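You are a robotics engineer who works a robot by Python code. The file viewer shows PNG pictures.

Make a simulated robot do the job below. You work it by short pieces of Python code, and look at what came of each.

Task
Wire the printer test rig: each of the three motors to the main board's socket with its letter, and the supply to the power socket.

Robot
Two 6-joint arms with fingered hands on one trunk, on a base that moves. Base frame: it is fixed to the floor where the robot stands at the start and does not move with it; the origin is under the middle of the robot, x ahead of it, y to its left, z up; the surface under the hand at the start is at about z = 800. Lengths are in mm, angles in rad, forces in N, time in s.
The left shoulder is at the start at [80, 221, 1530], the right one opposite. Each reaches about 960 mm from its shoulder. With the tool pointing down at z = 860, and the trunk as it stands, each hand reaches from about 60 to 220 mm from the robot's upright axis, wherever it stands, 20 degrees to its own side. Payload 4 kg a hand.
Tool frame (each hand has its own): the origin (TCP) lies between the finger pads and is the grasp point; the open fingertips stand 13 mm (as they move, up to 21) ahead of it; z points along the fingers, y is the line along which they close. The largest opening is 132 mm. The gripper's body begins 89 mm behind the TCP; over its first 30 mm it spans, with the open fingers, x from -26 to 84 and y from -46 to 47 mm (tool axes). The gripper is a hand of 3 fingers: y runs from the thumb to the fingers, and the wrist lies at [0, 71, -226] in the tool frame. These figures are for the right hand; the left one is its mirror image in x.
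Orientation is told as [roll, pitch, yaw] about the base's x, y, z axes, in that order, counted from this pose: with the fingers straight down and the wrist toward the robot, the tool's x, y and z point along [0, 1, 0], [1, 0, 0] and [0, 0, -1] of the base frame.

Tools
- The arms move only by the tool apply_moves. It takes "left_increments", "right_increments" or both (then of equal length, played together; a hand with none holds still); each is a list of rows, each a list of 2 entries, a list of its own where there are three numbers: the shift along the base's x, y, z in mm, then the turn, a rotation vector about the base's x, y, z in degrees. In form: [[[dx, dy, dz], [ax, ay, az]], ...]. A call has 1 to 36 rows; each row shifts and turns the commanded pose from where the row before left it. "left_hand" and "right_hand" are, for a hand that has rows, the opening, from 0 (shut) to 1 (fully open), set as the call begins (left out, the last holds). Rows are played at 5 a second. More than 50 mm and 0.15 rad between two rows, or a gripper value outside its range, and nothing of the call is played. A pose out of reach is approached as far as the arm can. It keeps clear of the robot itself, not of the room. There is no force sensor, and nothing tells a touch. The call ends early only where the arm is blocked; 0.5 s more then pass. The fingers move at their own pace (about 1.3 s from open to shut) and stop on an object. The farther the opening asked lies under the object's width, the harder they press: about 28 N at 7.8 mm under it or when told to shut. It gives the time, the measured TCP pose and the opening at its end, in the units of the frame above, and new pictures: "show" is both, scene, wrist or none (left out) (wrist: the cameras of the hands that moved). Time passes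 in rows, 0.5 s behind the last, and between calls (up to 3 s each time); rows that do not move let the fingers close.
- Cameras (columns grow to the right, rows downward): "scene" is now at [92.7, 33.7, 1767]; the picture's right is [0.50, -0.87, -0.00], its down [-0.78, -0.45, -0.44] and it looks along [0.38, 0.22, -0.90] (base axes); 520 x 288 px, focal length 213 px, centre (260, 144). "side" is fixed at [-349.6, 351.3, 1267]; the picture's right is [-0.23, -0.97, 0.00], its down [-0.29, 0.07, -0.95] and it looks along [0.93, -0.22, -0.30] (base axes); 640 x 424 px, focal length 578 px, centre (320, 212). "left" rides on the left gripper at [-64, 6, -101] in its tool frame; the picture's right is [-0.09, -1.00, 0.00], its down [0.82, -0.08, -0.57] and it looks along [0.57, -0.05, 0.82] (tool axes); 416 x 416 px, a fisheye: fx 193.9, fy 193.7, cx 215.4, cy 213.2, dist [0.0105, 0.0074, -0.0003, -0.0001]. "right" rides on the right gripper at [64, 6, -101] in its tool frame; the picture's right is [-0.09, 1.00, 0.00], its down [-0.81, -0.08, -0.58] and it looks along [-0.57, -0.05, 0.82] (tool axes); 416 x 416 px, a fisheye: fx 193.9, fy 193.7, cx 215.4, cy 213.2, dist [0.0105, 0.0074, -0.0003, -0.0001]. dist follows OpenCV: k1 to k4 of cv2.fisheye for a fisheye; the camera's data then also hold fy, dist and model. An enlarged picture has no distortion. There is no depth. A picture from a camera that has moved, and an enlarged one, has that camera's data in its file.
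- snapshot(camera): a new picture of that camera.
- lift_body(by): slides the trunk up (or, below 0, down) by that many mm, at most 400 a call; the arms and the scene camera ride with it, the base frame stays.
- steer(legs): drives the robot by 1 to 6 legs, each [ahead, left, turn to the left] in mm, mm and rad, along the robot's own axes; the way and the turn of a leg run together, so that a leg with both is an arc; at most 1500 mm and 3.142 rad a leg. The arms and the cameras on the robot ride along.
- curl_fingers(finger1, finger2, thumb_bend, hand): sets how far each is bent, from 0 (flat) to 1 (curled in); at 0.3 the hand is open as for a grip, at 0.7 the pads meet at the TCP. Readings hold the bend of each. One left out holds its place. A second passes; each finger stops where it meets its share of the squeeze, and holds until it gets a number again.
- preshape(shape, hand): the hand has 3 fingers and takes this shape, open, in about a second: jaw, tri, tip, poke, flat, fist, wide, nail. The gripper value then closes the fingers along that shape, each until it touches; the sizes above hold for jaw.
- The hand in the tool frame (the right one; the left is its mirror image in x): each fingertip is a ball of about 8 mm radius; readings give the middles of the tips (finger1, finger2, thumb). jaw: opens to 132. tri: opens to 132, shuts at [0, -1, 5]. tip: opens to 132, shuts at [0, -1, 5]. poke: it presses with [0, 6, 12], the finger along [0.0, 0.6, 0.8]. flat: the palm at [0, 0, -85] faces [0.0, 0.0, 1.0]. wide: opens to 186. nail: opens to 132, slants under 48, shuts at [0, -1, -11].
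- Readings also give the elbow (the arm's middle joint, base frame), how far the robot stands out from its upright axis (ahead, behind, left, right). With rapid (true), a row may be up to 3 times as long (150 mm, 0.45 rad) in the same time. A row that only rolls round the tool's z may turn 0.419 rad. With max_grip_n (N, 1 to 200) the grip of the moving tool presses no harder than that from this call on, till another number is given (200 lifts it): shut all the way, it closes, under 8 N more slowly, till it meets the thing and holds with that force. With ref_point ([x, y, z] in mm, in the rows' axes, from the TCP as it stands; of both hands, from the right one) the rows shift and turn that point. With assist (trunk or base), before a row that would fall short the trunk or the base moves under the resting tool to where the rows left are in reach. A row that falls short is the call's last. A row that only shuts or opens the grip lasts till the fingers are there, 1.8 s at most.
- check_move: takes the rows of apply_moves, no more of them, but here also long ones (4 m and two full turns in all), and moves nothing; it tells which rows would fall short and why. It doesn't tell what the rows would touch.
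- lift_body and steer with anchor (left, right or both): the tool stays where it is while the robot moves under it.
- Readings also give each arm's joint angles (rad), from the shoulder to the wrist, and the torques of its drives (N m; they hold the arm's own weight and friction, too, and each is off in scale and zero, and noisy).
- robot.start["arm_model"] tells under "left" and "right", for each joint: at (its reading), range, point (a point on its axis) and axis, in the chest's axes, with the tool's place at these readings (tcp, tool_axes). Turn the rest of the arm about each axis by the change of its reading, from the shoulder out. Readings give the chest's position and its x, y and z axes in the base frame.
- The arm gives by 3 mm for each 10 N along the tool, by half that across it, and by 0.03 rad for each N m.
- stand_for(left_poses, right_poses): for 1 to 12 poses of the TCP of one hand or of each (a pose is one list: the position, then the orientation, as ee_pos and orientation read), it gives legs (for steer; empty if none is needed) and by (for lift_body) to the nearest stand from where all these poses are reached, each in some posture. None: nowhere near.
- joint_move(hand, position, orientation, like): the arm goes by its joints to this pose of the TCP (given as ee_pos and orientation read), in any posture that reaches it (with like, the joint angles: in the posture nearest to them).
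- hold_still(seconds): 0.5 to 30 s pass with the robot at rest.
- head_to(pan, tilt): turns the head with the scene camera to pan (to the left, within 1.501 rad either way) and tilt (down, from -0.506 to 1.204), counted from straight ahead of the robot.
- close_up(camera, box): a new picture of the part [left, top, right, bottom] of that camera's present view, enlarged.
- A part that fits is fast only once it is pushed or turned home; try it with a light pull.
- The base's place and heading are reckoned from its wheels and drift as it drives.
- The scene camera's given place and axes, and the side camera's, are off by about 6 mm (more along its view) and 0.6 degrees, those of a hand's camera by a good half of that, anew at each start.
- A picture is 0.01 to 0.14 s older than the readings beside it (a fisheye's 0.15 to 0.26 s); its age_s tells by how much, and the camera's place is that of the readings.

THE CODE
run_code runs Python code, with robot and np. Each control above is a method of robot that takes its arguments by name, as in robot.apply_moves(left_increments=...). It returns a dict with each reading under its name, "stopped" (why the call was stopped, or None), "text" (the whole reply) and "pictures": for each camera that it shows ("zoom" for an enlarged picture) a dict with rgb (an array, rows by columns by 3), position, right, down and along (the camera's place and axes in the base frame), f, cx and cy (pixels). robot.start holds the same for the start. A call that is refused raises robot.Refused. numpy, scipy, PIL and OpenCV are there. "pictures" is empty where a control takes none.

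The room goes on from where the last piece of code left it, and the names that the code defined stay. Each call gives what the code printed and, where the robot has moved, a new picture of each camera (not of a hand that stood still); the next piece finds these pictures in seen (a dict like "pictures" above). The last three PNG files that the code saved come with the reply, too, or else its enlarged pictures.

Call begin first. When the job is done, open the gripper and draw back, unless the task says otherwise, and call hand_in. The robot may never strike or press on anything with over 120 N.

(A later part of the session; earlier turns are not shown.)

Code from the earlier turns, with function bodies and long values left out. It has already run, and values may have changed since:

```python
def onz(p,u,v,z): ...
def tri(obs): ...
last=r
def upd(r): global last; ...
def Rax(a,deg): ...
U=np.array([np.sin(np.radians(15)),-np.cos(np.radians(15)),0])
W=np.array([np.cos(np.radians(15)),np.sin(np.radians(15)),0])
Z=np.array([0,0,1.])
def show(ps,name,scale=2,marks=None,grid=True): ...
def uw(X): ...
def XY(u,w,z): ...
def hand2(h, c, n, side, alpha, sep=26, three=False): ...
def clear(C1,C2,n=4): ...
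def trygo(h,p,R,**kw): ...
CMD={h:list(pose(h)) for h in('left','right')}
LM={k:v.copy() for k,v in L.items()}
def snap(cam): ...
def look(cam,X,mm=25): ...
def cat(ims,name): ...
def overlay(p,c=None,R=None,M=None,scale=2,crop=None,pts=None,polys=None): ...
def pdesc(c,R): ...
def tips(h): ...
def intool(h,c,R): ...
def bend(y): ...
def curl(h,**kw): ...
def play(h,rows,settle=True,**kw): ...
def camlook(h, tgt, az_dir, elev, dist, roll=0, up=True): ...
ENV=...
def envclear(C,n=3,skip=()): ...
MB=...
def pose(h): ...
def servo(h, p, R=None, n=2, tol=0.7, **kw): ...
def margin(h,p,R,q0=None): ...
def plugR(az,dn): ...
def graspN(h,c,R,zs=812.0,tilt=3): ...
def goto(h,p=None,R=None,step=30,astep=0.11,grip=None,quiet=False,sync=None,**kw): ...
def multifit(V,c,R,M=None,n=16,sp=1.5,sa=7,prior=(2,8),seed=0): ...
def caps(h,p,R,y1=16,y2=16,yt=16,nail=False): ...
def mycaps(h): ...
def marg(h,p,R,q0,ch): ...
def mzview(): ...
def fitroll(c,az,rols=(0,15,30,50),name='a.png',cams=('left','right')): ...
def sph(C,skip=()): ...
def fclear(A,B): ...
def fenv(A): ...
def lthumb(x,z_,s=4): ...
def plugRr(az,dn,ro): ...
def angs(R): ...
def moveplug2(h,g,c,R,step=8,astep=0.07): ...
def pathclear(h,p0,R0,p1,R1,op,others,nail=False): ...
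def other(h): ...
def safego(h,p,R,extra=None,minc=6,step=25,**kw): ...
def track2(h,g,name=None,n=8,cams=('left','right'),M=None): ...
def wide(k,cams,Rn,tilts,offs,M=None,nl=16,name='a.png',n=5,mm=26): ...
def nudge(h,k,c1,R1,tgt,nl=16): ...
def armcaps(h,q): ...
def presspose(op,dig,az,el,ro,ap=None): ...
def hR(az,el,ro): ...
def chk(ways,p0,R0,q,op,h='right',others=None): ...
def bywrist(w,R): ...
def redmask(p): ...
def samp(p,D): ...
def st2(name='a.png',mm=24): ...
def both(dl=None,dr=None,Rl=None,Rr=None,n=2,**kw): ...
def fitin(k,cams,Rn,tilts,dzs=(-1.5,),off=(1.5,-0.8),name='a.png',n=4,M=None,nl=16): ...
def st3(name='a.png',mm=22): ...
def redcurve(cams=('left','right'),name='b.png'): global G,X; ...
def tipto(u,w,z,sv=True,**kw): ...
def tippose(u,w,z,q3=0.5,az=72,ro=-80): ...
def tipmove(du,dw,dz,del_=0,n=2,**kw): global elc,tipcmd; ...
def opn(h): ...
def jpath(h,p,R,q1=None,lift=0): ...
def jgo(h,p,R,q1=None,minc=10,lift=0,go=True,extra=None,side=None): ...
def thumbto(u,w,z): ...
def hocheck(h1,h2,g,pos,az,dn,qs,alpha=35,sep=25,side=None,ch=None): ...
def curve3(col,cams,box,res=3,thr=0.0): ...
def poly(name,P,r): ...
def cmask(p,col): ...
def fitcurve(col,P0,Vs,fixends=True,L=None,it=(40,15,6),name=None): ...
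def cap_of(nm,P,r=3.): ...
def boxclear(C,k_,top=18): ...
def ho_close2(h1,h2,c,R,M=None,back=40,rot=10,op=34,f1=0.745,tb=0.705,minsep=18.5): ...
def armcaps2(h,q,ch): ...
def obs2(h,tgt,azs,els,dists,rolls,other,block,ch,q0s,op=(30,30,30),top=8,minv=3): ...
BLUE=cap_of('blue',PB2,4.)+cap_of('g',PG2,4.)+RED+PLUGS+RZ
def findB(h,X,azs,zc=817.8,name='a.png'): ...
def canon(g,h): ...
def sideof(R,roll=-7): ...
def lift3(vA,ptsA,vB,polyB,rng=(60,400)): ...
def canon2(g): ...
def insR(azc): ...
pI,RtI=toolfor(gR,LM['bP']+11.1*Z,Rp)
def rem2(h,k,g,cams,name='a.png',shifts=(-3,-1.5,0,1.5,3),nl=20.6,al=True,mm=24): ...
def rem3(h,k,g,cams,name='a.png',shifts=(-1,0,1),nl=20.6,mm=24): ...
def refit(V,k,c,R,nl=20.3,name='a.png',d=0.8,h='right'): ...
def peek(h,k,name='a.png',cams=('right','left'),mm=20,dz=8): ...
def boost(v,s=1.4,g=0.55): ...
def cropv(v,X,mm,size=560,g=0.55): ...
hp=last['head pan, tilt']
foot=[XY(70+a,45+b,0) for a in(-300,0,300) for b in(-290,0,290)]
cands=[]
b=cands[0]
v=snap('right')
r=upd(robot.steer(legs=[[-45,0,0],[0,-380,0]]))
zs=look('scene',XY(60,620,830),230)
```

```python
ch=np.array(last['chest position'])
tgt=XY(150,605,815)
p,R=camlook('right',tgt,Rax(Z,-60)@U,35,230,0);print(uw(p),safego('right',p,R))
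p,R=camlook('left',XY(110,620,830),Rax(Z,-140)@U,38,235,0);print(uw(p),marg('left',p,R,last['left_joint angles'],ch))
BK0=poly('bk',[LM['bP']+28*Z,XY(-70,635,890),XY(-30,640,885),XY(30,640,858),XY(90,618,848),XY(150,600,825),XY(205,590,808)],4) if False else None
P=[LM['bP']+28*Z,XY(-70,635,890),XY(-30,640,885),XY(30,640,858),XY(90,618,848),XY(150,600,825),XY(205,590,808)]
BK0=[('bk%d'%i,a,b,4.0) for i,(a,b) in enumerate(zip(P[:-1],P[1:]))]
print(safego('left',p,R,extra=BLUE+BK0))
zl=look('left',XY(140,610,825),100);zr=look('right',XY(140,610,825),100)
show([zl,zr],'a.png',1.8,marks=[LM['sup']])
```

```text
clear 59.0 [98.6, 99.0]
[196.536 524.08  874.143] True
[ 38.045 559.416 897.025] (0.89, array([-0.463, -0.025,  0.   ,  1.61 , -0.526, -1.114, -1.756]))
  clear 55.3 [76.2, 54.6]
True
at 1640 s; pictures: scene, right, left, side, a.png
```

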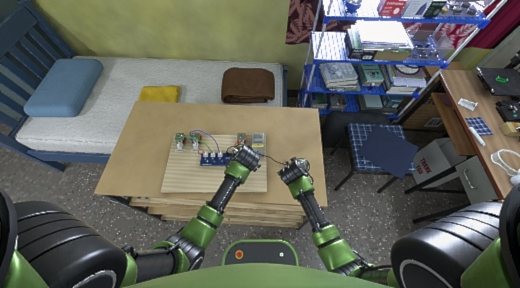

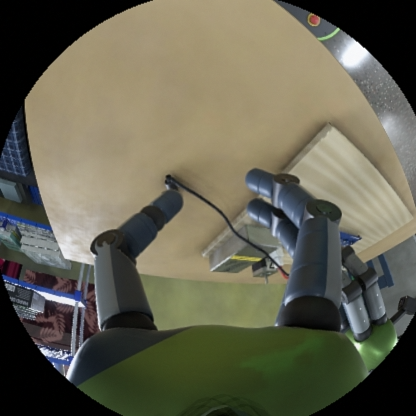

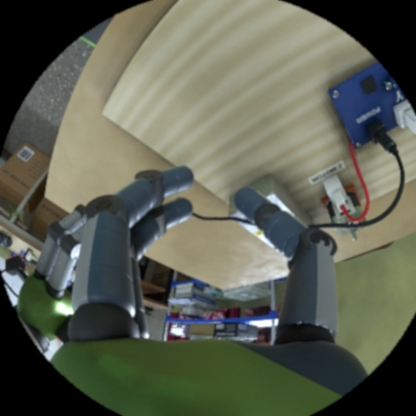

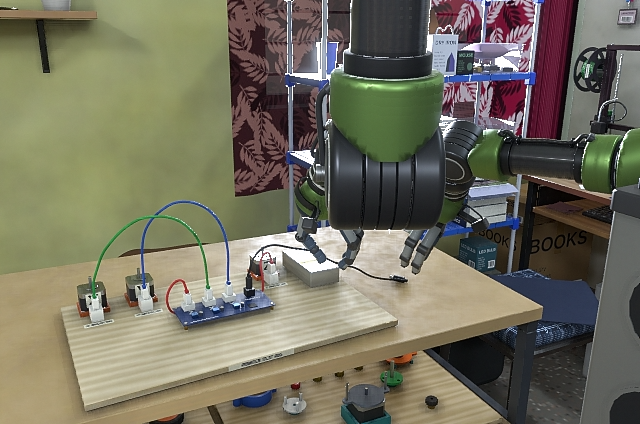

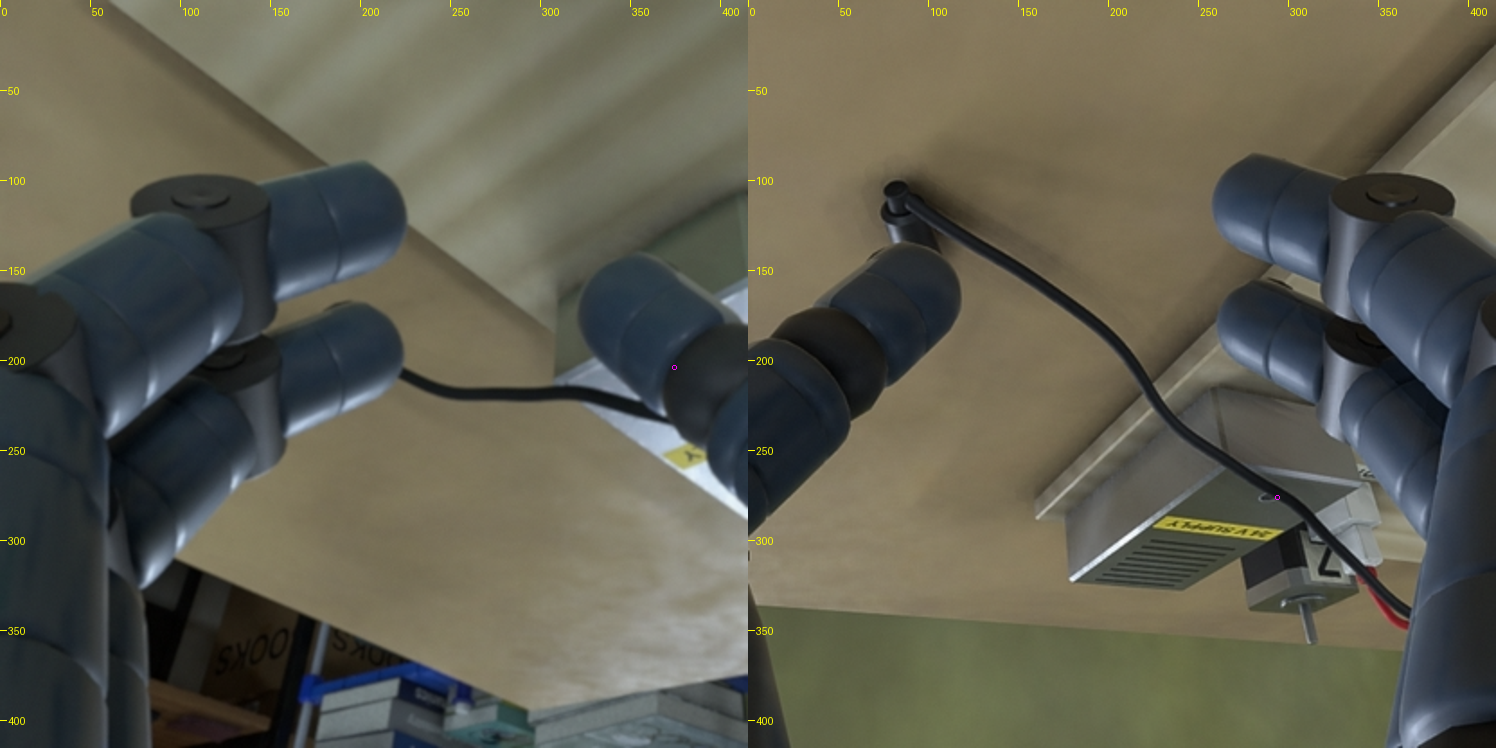

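```python
vrA=zr
p,R=camlook('right',XY(170,600,820),Rax(Z,-45)@U,25,270,0);print(uw(p),safego('right',p,R,extra=BLUE+BK0))
pA,RA=graspN('left',XY(150,603,812),plugR(160,0),812)
print(safego('left',XY(140,585,905),RA,extra=BLUE+BK0))
pl,Rl=pose('left');C=caps('left',pl,Rl,74,74,75);print(clear(C,mycaps('right'),1),clear(C,BK0,1),envclear(C,1))
upd(robot.preshape(shape='nail',hand='left'));play('left',[[[0,0,0],[0,0,0]]]*2,left_hand=26/132,max_grip_n=200)
print(last['left_fingertips'],np.round(last['left_joint angles'],2))
zl=look('left',XY(150,605,825),80);zr=look('right',XY(150,605,825),90)
show([zl,zr],'a.png',1.8,marks=[LM['sup']])
```

```text
clear 59.9 [98.9, 72.4]
[267.788 501.989 878.94 ] True
  clear 49.4 [99.0, 42.4]
True
[(99.0, 'f22', 'f22')] [(77.7, 't2', 'bk4')] [(83.2, 't2', 'supply')]
[[-11.7, 20.4, -10.5], [11.9, 21.1, -10.2], [-0.2, -22.0, -12.2]] [-0.61  0.25  0.    1.33 -0.19 -0.96 -2.82]
at 1648 s; pictures: scene, right, left, side, a.png
```

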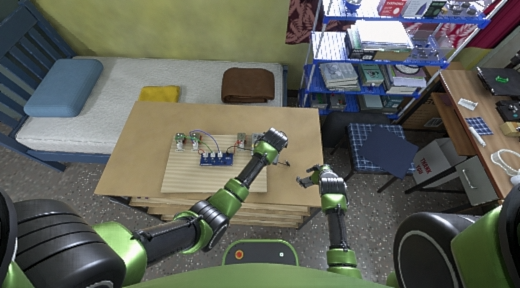

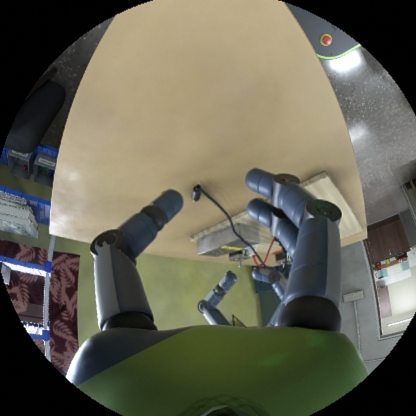

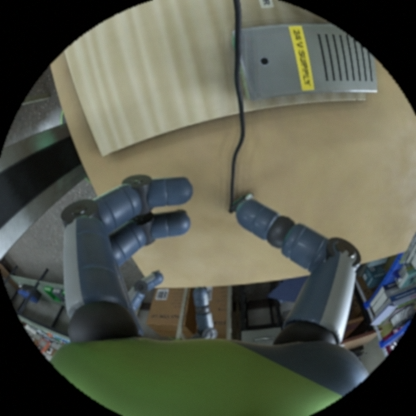

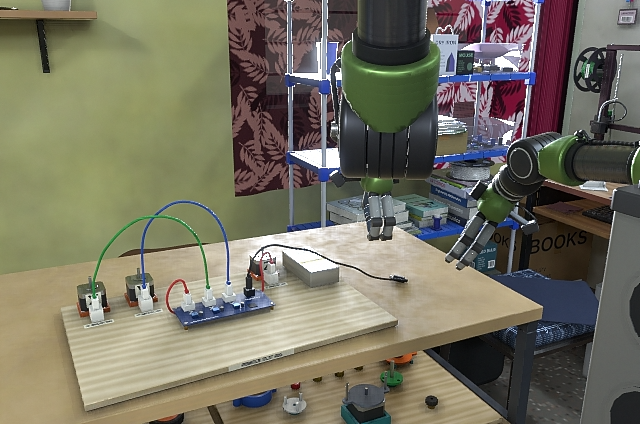

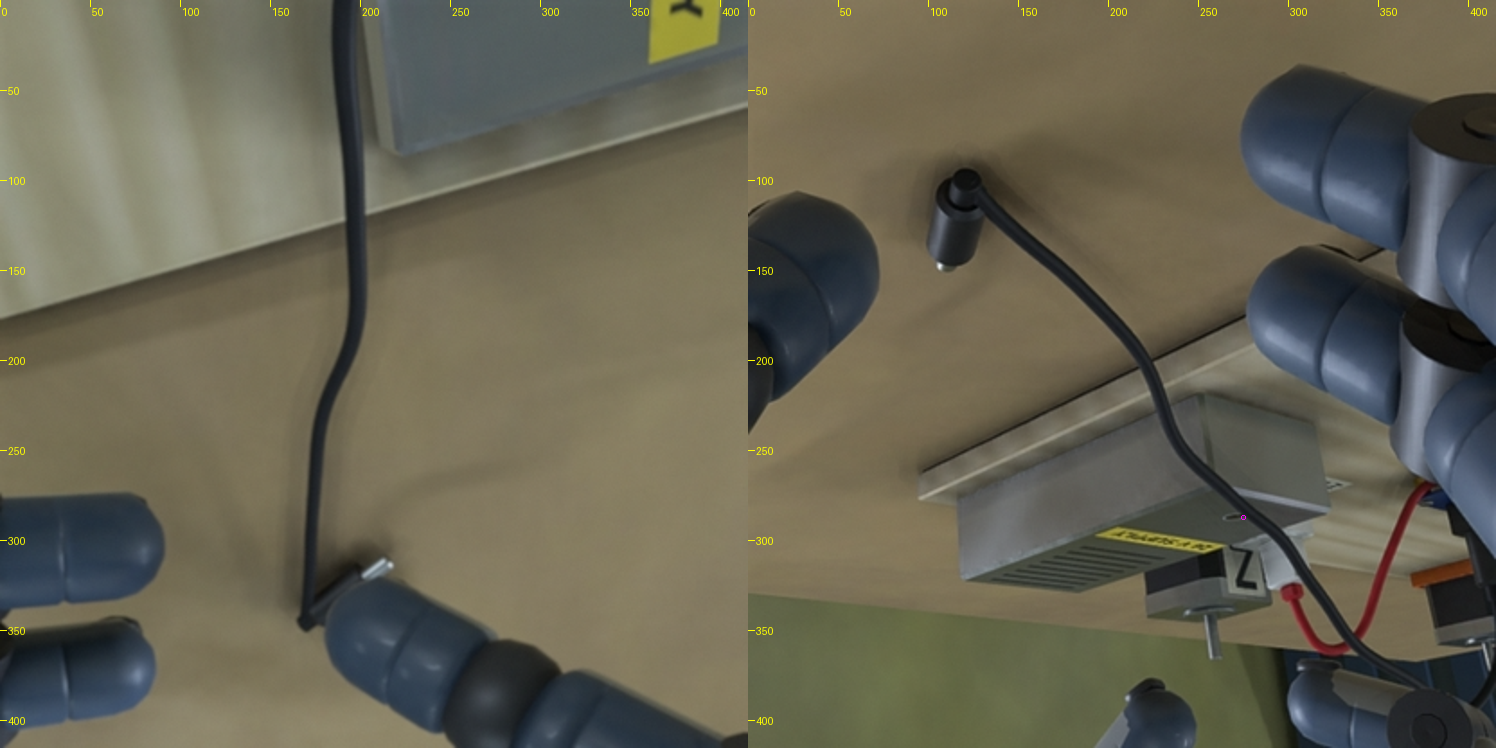

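```python
PL=[(170,348),(171,330),(174,280),(177,240),(182,220),(192,195),(198,170),(197,120),(193,60),(190,10)]
KB=lift3(zr,[(121,103),(131.7,110),(156.7,135),(184.4,161),(206.7,184.4),(223.3,208.3),(233.3,234.4),(248.3,257.2),(273.3,280.6)],zl,PL,rng=(180,380))
print()
KB2=lift3(vrA,[(82,106),(92,113),(122,135),(158,156),(192,179),(215,203),(230,228),(252,249),(280,266)],zl,PL,rng=(140,340))
zsl=look('left',LM['sup'],20);zsr=look('right',LM['sup'],20)
show([zsl,zsr],'a.png',1.4,marks=[LM['sup']])
```

```text
[212.7 583.7 803.6] 0.2
[205.8 585.6 803.5] 0.2
[189.3 589.9 807.8] 0.4
[169.4 594.7 812.6] 0.1
[151.8 599.1 817.9] 0.3
[128.8 611.  820.6] 0.1
[122.3 612.4 832.8] 0.2
[109.7 615.2 841.9] 0.5
[ 90.2 616.8 851.2] 0.3

[215.3 582.8 803.2] 0.5
[210.2 584.3 804.4] 0.2
[194.2 588.  809.9] 0.4
[173.1 593.6 812.6] 0.1
[151.3 599.5 817.6] 0.2
[134.  607.1 824.5] 0.3
[123.7 611.2 836.2] 0.1
[108.2 615.2 844.8] 0.4
[ 89.4 616.8 852. ] 0.3
at 1648 s; pictures: a.png
```

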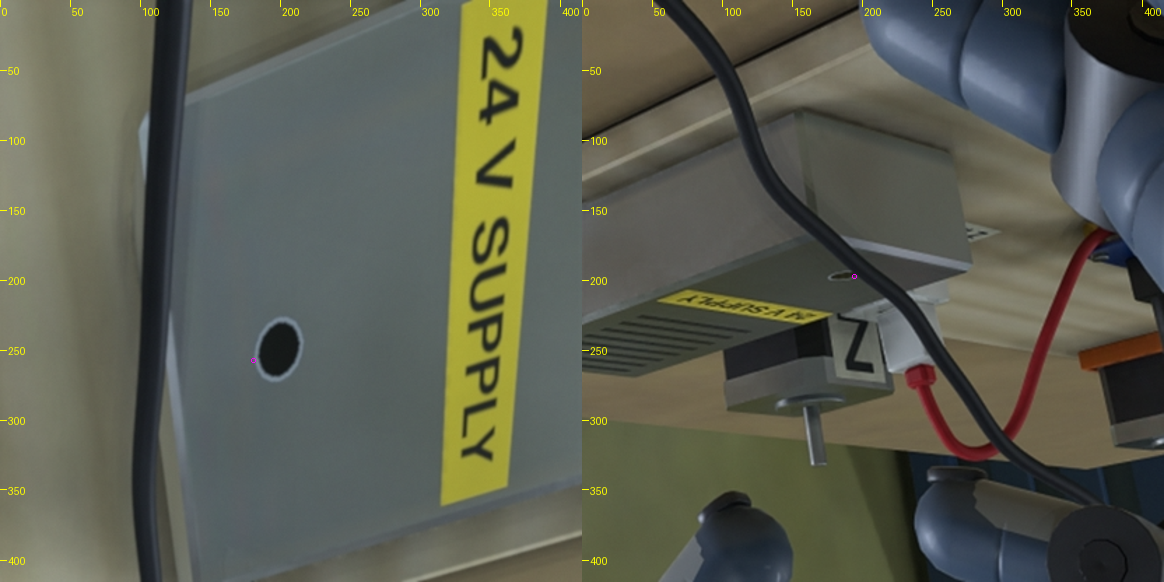

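```python
Xs=tri([(zsl,199.5,249.5),(zsr,186,197)]);Xs=Xs[0] if isinstance(Xs,tuple) else Xs
print(uw(Xs),uw(onz(zsl,199.5,249.5,845)),uw(LM['sup']))
dsh=(onz(zsl,199.5,249.5,845)-LM['sup'])*[1,1,0];print('shift',uw(dsh))
for k in LM: LM[k]=LM[k]+dsh
for k,(lo,hi) in list(ENV.items()): ENV[k]=(lo+uw(dsh),hi+uw(dsh))
BLUE=[(n,a+dsh,b+dsh,r) for n,a,b,r in BLUE]
cK=XY(153,599,817.3);t=XY(140,604.5,822)-XY(168,595,813);t/=np.linalg.norm(t)  # toward the board
y=np.cross(Z,t);y/=np.linalg.norm(y)
pA,RA=graspN('left',cK,plugR(161,0),812,tilt=3)
RK=Rax(RA[:,1],-14)@RA
if (RK[:,0]@Z)*(-1)<0: RK=Rax(RA[:,1],14)@RA
print('cam side dir',uw(-RK[:,0]).round(2),uw(t).round(2))
pK=cK-RK@np.array([0,-0.5,-11.6])
C=caps('left',pK,RK,21,21,22,nail=True);print(envclear(C,3),margin('left',pK,RK),clear(C,mycaps('right'),1))
if trygo('left',pK-35*RK[:,2],RK,step=15,quiet=True):
    servo('left',pK,RK,step=7)
    zl=look('left',cK,32);zr=look('right',cK,40)
    show([zl,zr],'a.png',1.5,marks=[cK]+list(tips('left')))
```

```text
[ 59.694 643.978 843.928] [ 60.038 644.024 845.   ] [ 60.158 639.671 844.991]
shift [-0.12   4.354  0.   ]
cam side dir [-0.91  0.33  0.24] [-0.91  0.31  0.29]
[(6.8, 'f22', 'table'), (8.4, 't2', 'table'), (8.7, 'f21', 'table')] (0.53, array([-0.711,  0.524,  0.   ,  0.569, -0.704, -0.656, -2.38 ])) [(64.6, 'wr', 'wr')]
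left servo at [150.7 598.3 805.6] err [ 0.7 -0.6 -0.5] q [-0.72  0.5   0.    0.61 -0.7  -0.68 -2.39]
at 1655 s; pictures: scene, left, side, a.png
```

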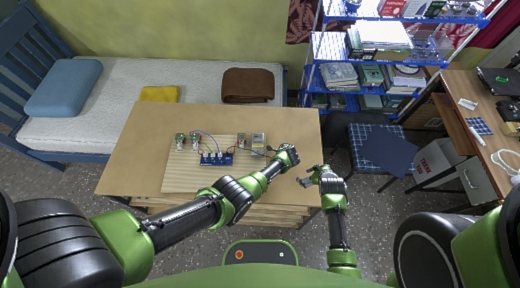

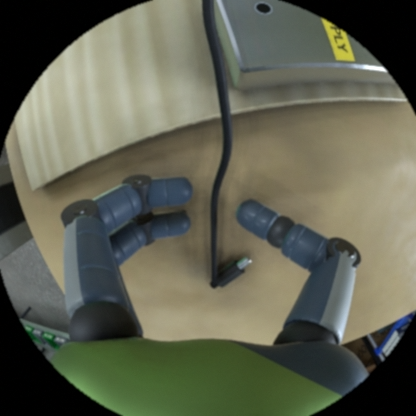

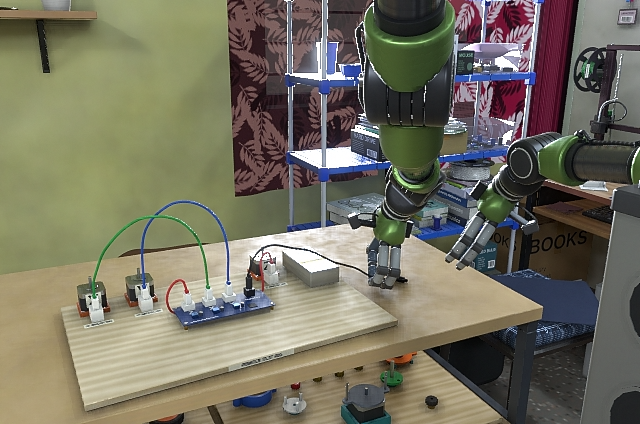

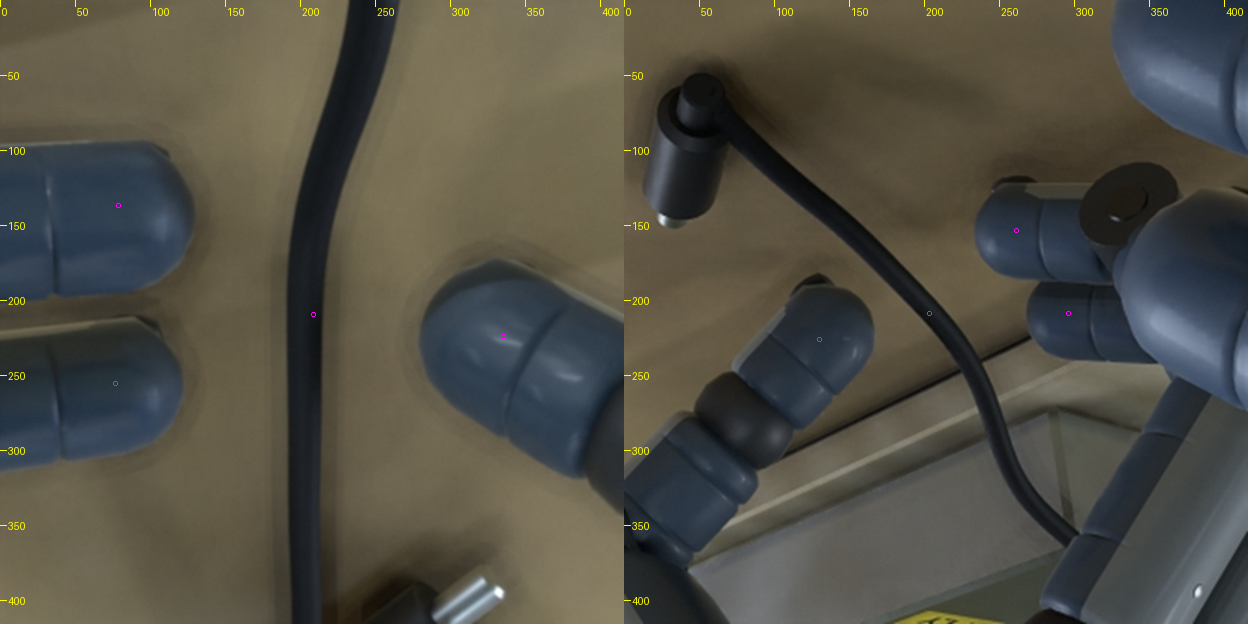

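```python
play('left',[[[0,0,0],[0,0,0]]]*3,left_hand=0.0,max_grip_n=4)
print(last['left_fingertips'],last['left_opening'])
goto('left',CMD['left'][0]+[0,0,25]-3*U,step=6,quiet=True,sync=False)
zl=look('left',cK+25*Z+20*U,45);zr=look('right',cK+15*Z+30*U,50)
show([zl,zr],'a.png',1.5)
print(last['left_fingertips'])
```

```text
[[-12.2, 4.3, -9.9], [11.8, 4.2, -9.5], [0.3, -8.1, -10.9]] 0.0
[[-12.2, 4.3, -9.9], [11.8, 4.2, -9.5], [0.3, -8.1, -10.9]]
at 1661 s; pictures: scene, left, side, a.png
```

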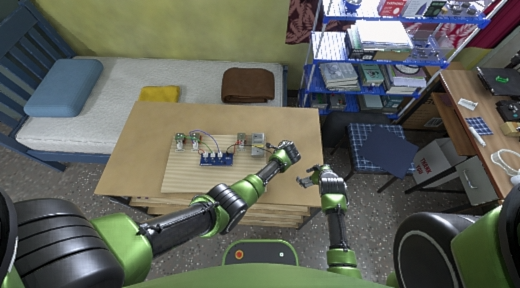

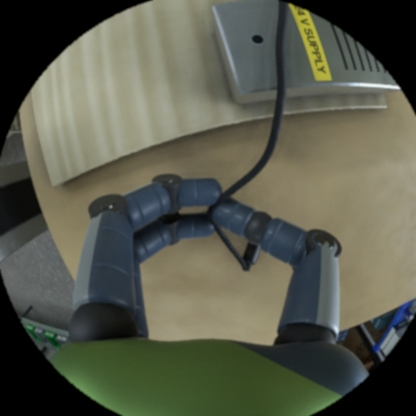

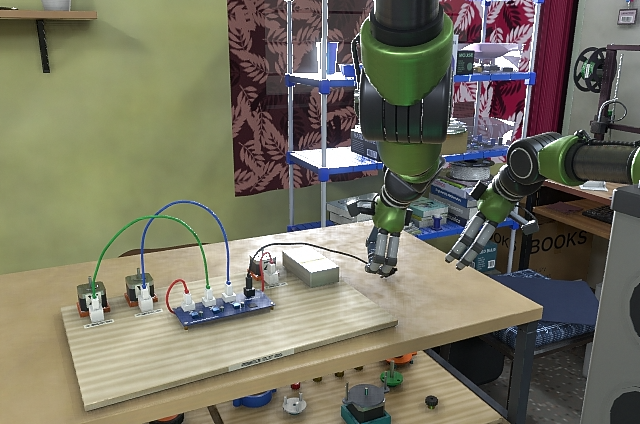

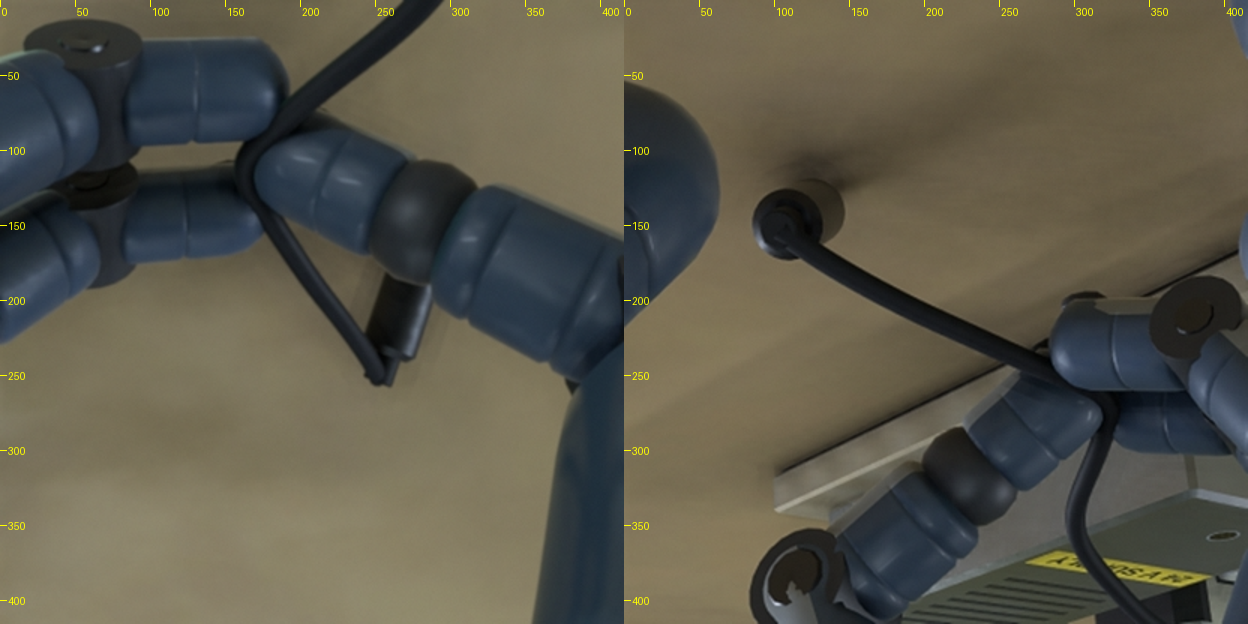

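```python
play('left',[[[0,0,0],[0,0,0]]]*3,left_hand=0.0,max_grip_n=1.5)
print(last['left_fingertips'],last['left_opening'])
zl=look('left',cK+25*Z+20*U,45);zr=look('right',cK+15*Z+30*U,50)
show([zl,zr],'a.png',1.5)
```

```text
[[-12.4, 5.3, -10.3], [11.8, 4.2, -9.5], [0.3, -8.1, -10.9]] 0.0
at 1662 s; pictures: scene, side, a.png
```

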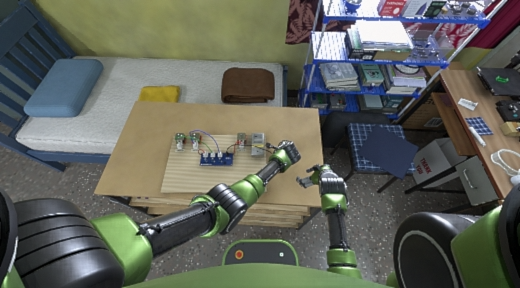

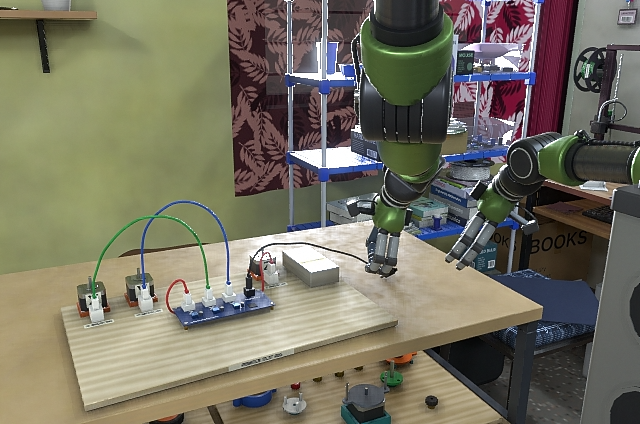

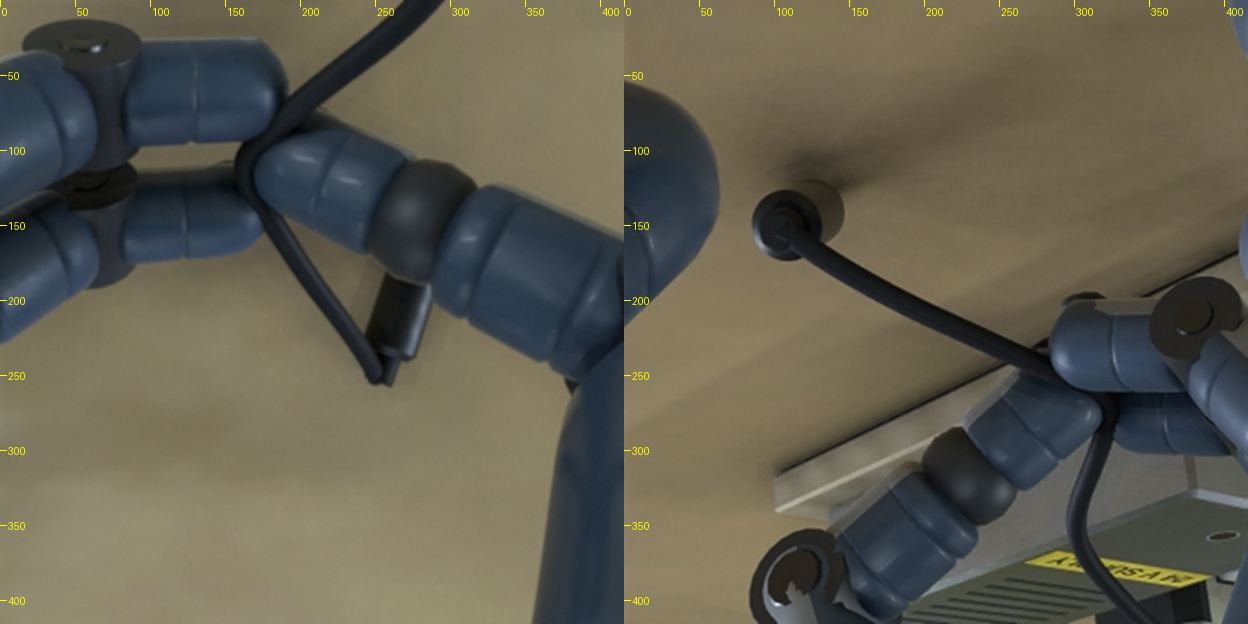

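```python
pA,RA=graspN('left',XY(140,590,872),plugR(150,0),862.8)
RK2=Rax(RA[:,1],4)@RA
print(uw(-RK2[:,0]).round(2),margin('left',pA,RK2))
play('left',[[[0,0,0],[0,0,0]]],left_hand=0.0,max_grip_n=4)
ok=trygo('left',XY(138,590,862),RK2,step=6,astep=0.05,quiet=True,sync=False)
upd(robot.hold_still(seconds=1.5))
cg=XY(195,595,850)
zl=look('left',cg,50);zr=look('right',cg,55)
show([zl,zr],'a.png',1.5)
print(last['left_fingertips'],np.round(last['left_joint angles'],2))
```

```text
[-0.87  0.5  -0.07] (-1, array([-0.578,  0.276,  0.   ,  1.155, -0.037, -0.782, -3.002]))
NO: left hand would fall short: row 3 (row 3: joint 6 at its end (1 is at the shoulder); short by 5.0 mm and 0.052 rad; no clear posture reaches the last pose from here; it does with the base 100.0 mm ahead and 0.0 to the left; it does with the tool turned by [-0.227, -0.14, 0.017] rad about the base axes; with assist the robot looks for a place from which the rows are in reach)
[[-12.4, 5.3, -10.3], [11.8, 4.2, -9.5], [0.3, -8.1, -10.9]] [-0.72  0.43  0.    0.82 -0.6  -0.78 -2.52]
at 1665 s; pictures: scene, side, a.png
```

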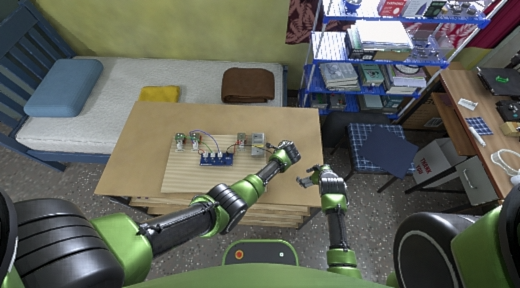

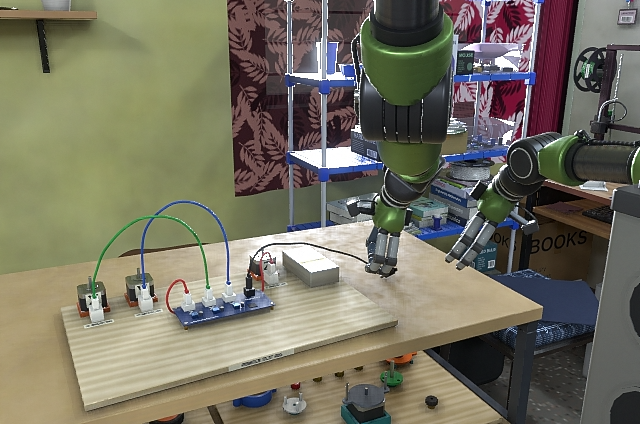

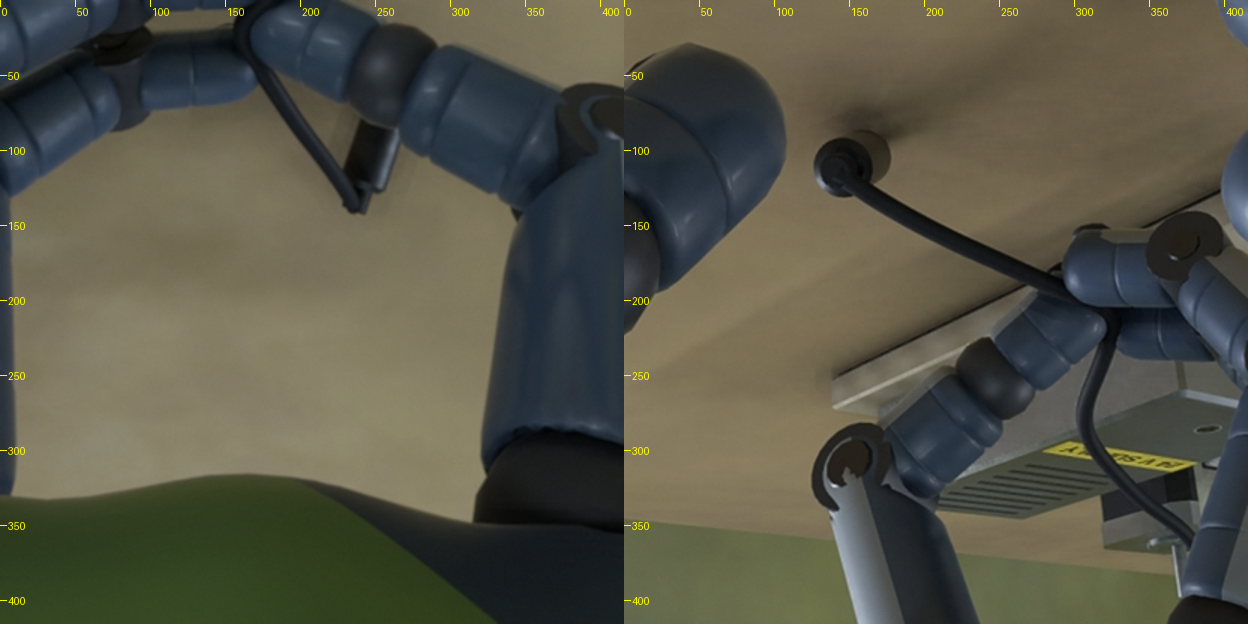

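```python
opts=[]
for az in (158,164,170):
  for ln in (4,0,-5):
    pA,RA=graspN('left',XY(140,585,872),plugR(az,0),862.8);RK2=Rax(RA[:,1],ln)@RA
    m,q=margin('left',XY(138,585,862),RK2);print(az,ln,m,q.round(2));opts.append((az,ln,m,RK2))
o=[x for x in opts if x[0]==164 and x[1]==0][0]
if o[2]>0.12:
    ok=trygo('left',XY(138,585,862),o[3],step=6,astep=0.05,quiet=True,sync=False)
    upd(robot.hold_still(seconds=1.5))
    cg=XY(190,600,850)
    zl=look('left',cg,50);zr=look('right',cg,55)
    show([zl,zr],'a.png',1.5)
    print(last['left_fingertips'],np.round(last['left_joint angles'],2))
```

```text
158 4 0.11 [-0.56  0.26  0.    1.18 -0.08 -0.8  -2.9 ]
158 0 0.16 [-0.6   0.27  0.    1.17 -0.18 -0.81 -2.85]
158 -5 0.21 [-0.64  0.28  0.    1.15 -0.29 -0.84 -2.79]
164 4 0.27 [-0.58  0.26  0.    1.18 -0.17 -0.81 -2.73]
164 0 0.31 [-0.61  0.27  0.    1.16 -0.26 -0.84 -2.69]
164 -5 0.36 [-0.65  0.3   0.    1.13 -0.37 -0.87 -2.64]
170 4 0.42 [-0.59  0.26  0.    1.18 -0.26 -0.84 -2.58]
170 0 0.46 [-0.62  0.28  0.    1.15 -0.35 -0.87 -2.54]
170 -5 0.5 [-0.66  0.31  0.    1.11 -0.44 -0.91 -2.5 ]
[[-11.7, 3.5, -9.8], [11.8, 4.2, -9.5], [0.3, -8.1, -10.9]] [-0.62  0.26  0.    1.18 -0.27 -0.85 -2.69]
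at 1668 s; pictures: scene, left, side, a.png
```

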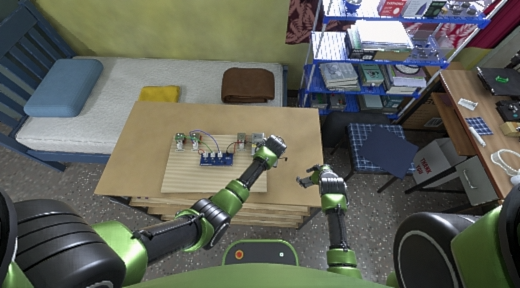

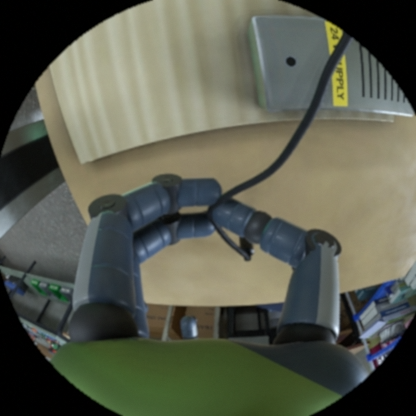

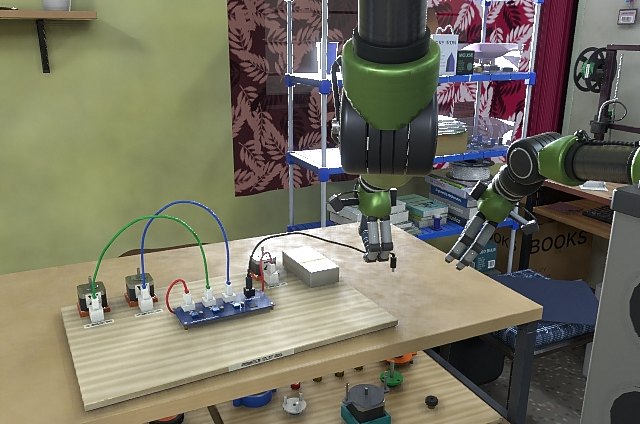

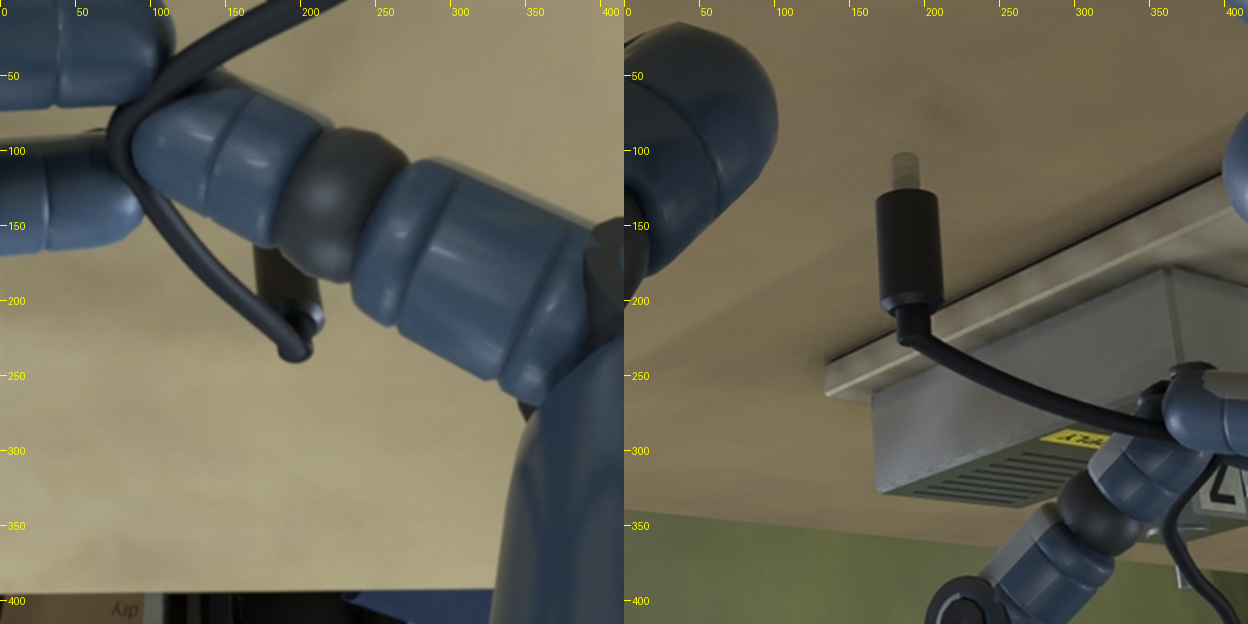

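```python
Xb=tri([(zl,197,231),(zr,192.7,224.7)]);Xb=Xb[0] if isinstance(Xb,tuple) else Xb;print(uw(Xb))
cH,RH,qf=multifit([zl,zr],Xb-15.5*Z,insR(-30),MB,n=12,sp=1.5,sa=4);print(pdesc(cH,RH),qf)
cat([overlay(zl,cH,RH,MB,scale=1.3),overlay(zr,cH,RH,MB,scale=1.3)],'a.png')
pl,Rl=pose('left');k0=pl+Rl@np.array([10,-6,-11.]);piv=cH-15.5*RH[:,0];km=(k0+piv)/2+2.5*Z
KC=[('k0',k0,km,2.),('k1',km,piv,2.)];print(uw(k0),uw(piv))
ch=np.array(last['chest position']);CL=mycaps('left')+armcaps2('left',np.array(last['left_joint angles']),ch)
for azs in (-60,-45,-30,-15,0,15):
  for al in (30,):
    p,R=hand2('right',cH+5.5*Z,-Z,Rax(Z,azs)@U,al,23.5)
    m,q=marg('right',p,R,last['right_joint angles'],ch)
    p3,R3=hand2('right',LM['sup']+16.6*Z,-Z,Rax(Z,azs)@U,al,23.5);m3,q3=marg('right',p3,R3,q,ch)
    o=[]
    for y2 in (30,45,70):
        C=caps('right',p,R,18,y2,18);o.append((y2,clear(C,CL,1)[0],clear(C,KC,1)[0][:2]))
    print(azs,al,m,m3,round(fclear(sph(armcaps2('right',q,ch)),sph(CL))),envclear(C,1),o)
```

```text
[196.981 600.108 857.718]
c [196.7 599.8 842.1] n [-0.008 -0.013 -1.   ] a [ 0.54   0.842 -0.015] b [ 0.842 -0.54   0.   ] (121, 0.51, 0.85, 0.81)
[148.193 587.355 872.372] [196.811 599.988 857.561]
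-60 30 0.77 0.66 -35 [(38.1, 't2', 'table')] [(30, (-27.9, 'wr', 'w'), (-4.3, 'f11')), (45, (-27.9, 'wr', 'w'), (-4.3, 'f11')), (70, (-27.9, 'wr', 'w'), (-4.3, 'f11'))]
-45 30 0.94 0.82 -12 [(38.1, 't2', 'table')] [(30, (-5.0, 'wr', 'w'), (0.7, 'f22')), (45, (-5.0, 'wr', 'w'), (0.5, 'f22')), (70, (-7.8, 'f22', 't2'), (2.7, 'f11'))]
-30 30 1.07 0.97 9 [(38.1, 't2', 'table')] [(30, (6.0, 'f21', 'f22'), (-6.8, 'f22')), (45, (-2.6, 'f22', 'f22'), (-9.7, 'f22')), (70, (-6.7, 'f22', 'f12'), (6.5, 'f22'))]
-15 30 0.96 1.1 23 [(38.1, 't2', 'table')] [(30, (6.0, 'f21', 'f22'), (-5.8, 'f22')), (45, (-5.1, 'f22', 'f22'), (0.5, 'f22')), (70, (-15.1, 'f22', 'f22'), (9.2, 'f12'))]
0 30 0.55 0.94 33 [(38.1, 't2', 'table')] [(30, (8.5, 'f22', 'f22'), (1.4, 'f22')), (45, (2.2, 'f22', 'f22'), (10.7, 'f12')), (70, (-3.5, 'f22', 'f21'), (10.7, 'f12'))]
15 30 0.17 0.53 40 [(38.1, 't2', 'table')] [(30, (13.4, 'f22', 'f22'), (8.1, 'f22')), (45, (12.6, 'f22', 'f22'), (11.2, 'f12')), (70, (13.9, 'f22', 'f21'), (11.2, 'f12'))]
at 1668 s; pictures: a.png
```

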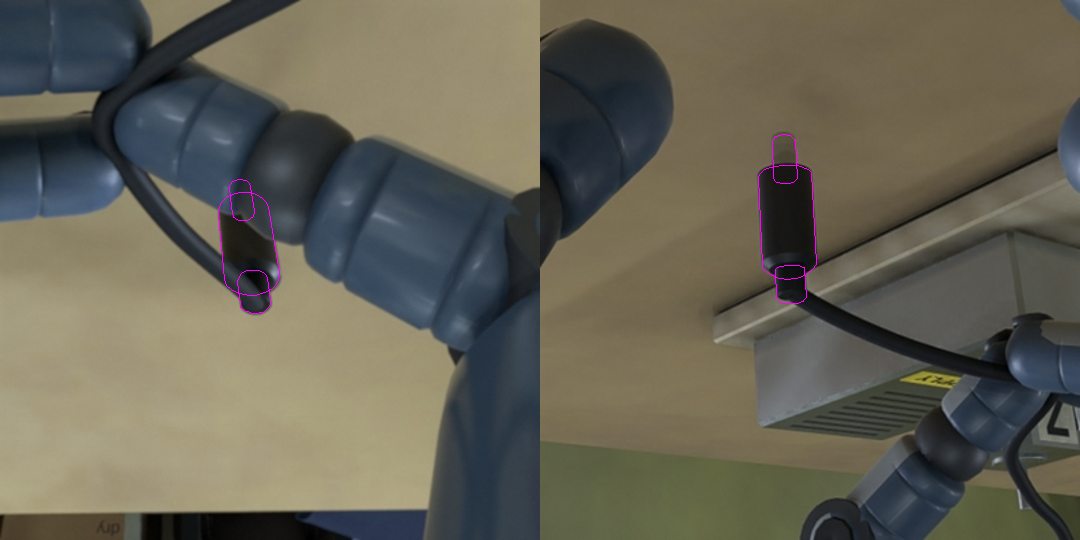

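```python
sdH=Rax(Z,6)@U;alH=34
p2,R2=hand2('right',cH+5.5*Z,-Z,sdH,alH,23.5);m,q=marg('right',p2,R2,last['right_joint angles'],ch);print(m,q.round(2))
for y2 in (28,33,38):
    C=caps('right',p2,R2,18,y2,18);print(y2,clear(C,CL,1),clear(C,KC,2),clear(caps('right',p2,R2,10,y2,10),KC,2))
curl('right',finger1=bend(19),thumb_bend=bend(19),finger2=bend(32))
PC=[('pl',cH-17*RH[:,0],cH+20*RH[:,0],6.)]
ok=safego('right',p2+75*sdH-30*W+15*Z,R2,extra=KC+PC,astep=0.08)
if ok: ok=safego('right',p2+40*sdH,R2,extra=KC+PC,step=12)
zl=look('left',cH,30);zr=look('right',cH,28)
cH,RH,qf=multifit([zl,zr],cH,RH,MB,n=10,sp=1.2,sa=3);print(pdesc(cH,RH),qf)
cat([overlay(zl,cH,RH,MB,scale=1.3),overlay(zr,cH,RH,MB,scale=1.3)],'a.png');print(np.round(last['right_joint angles'],2))
```

```text
0.33 [ 0.01  0.11  0.    1.29  0.29 -0.85 -2.67]
28 [(11.8, 'f22', 'f22')] [(2.2, 'f22', 'k0'), (2.3, 'f22', 'k1')] [(2.2, 'f22', 'k0'), (2.3, 'f22', 'k1')]
33 [(9.4, 'f22', 'f22')] [(5.8, 'f22', 'k0'), (6.4, 'f22', 'k1')] [(4.5, 't2', 'k1'), (5.8, 'f22', 'k0')]
38 [(7.7, 'f22', 'f22')] [(9.5, 'f22', 'k0'), (10.9, 'f12', 'k1')] [(4.5, 't2', 'k1'), (6.0, 'f12', 'k1')]
right tips [[11.9, 19.8, 4.4], [-12.0, 33.4, 5.7], [-0.9, -20.0, 4.1]] [0.63, 0.55, 0.63]
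  clear 52.3 [85.5, 56.1]
  clear 37.3 [48.1, 10.5]
c [197.7 600.7 841.2] n [-0.01  -0.003 -1.   ] a [ 0.579  0.815 -0.008] b [ 0.815 -0.58  -0.007] (170, 0.56, 0.66, 0.58)
[ 0.11  0.12  0.    1.29  0.35 -0.88 -2.79]
at 1673 s; pictures: scene, right, side, a.png
```

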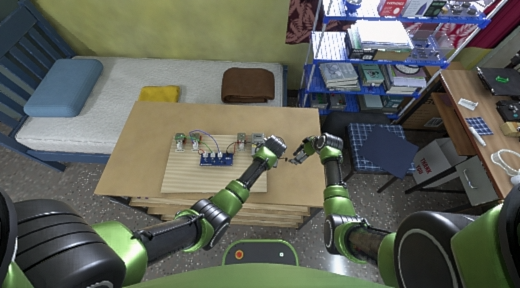

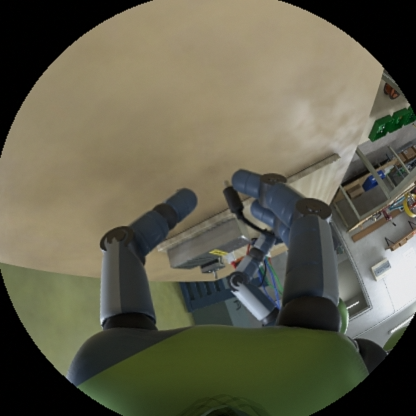

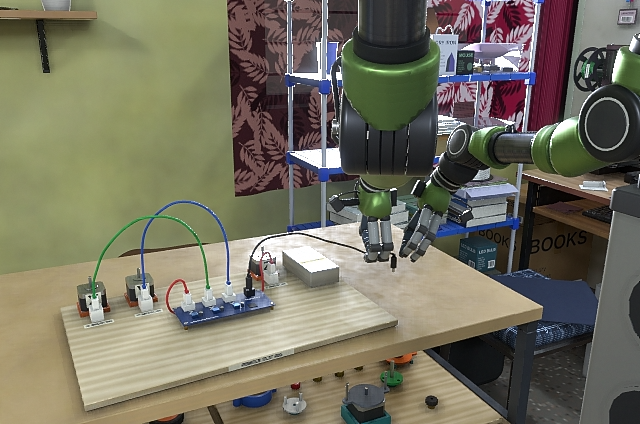

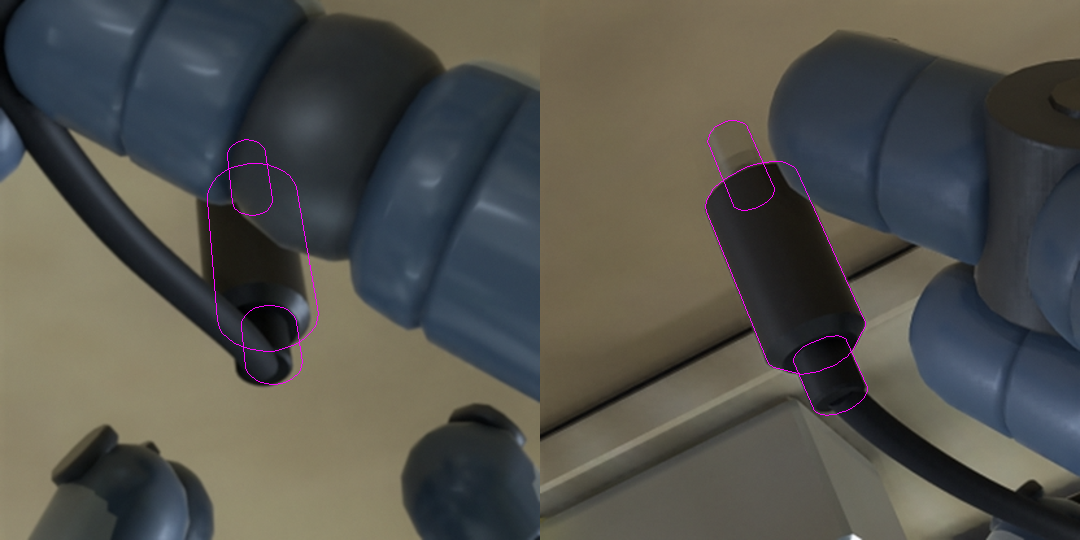

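```python
cH=cH-0.4*U-0.5*W+0.4*Z
p2,R2=hand2('right',cH+5.8*Z,-Z,sdH,alH,23.5)
goto('right',p2+15*sdH,R2,step=8,quiet=True,sync=False)
servo('right',p2,R2,step=4,n=1,tol=1.2)
upd(robot.hold_still(seconds=0.8))
zl=look('left',cH,28);zr=look('right',cH,26);zd=look('side',cH,30)
c1,R1,qf=multifit([zl,zr],cH,RH,MB,n=10,sp=1.0,sa=3);print(pdesc(c1,R1),qf,intool('right',c1,R1)[0].round(1))
print([(uw(t)-uw(c1)).round(1) for t in tips('right')])
cat([overlay(zl,c1,R1,MB,scale=1.2,pts=tips('right')),overlay(zr,c1,R1,MB,scale=1.2,pts=tips('right')),cropv(zd,c1,45,500,0.8)],'a.png')
```

```text
right servo at [195.2 602.  853.8] err [ 0.1 -0.6 -0.4] q [ 0.02  0.1   0.    1.31  0.3  -0.86 -2.68]
c [197.4 599.6 842.1] n [-0.002 -0.009 -1.   ] a [ 0.529  0.849 -0.009] b [ 0.849 -0.529  0.003] (208, 0.54, 0.87, 0.77) [ 8.2 -1.9  8.7]
[array([ -2. , -20.9,   8. ]), array([-25.5, -22.8,  22.2]), array([ 1.6, 20.5,  3.1])]
at 1678 s; pictures: scene, right, side, a.png
```

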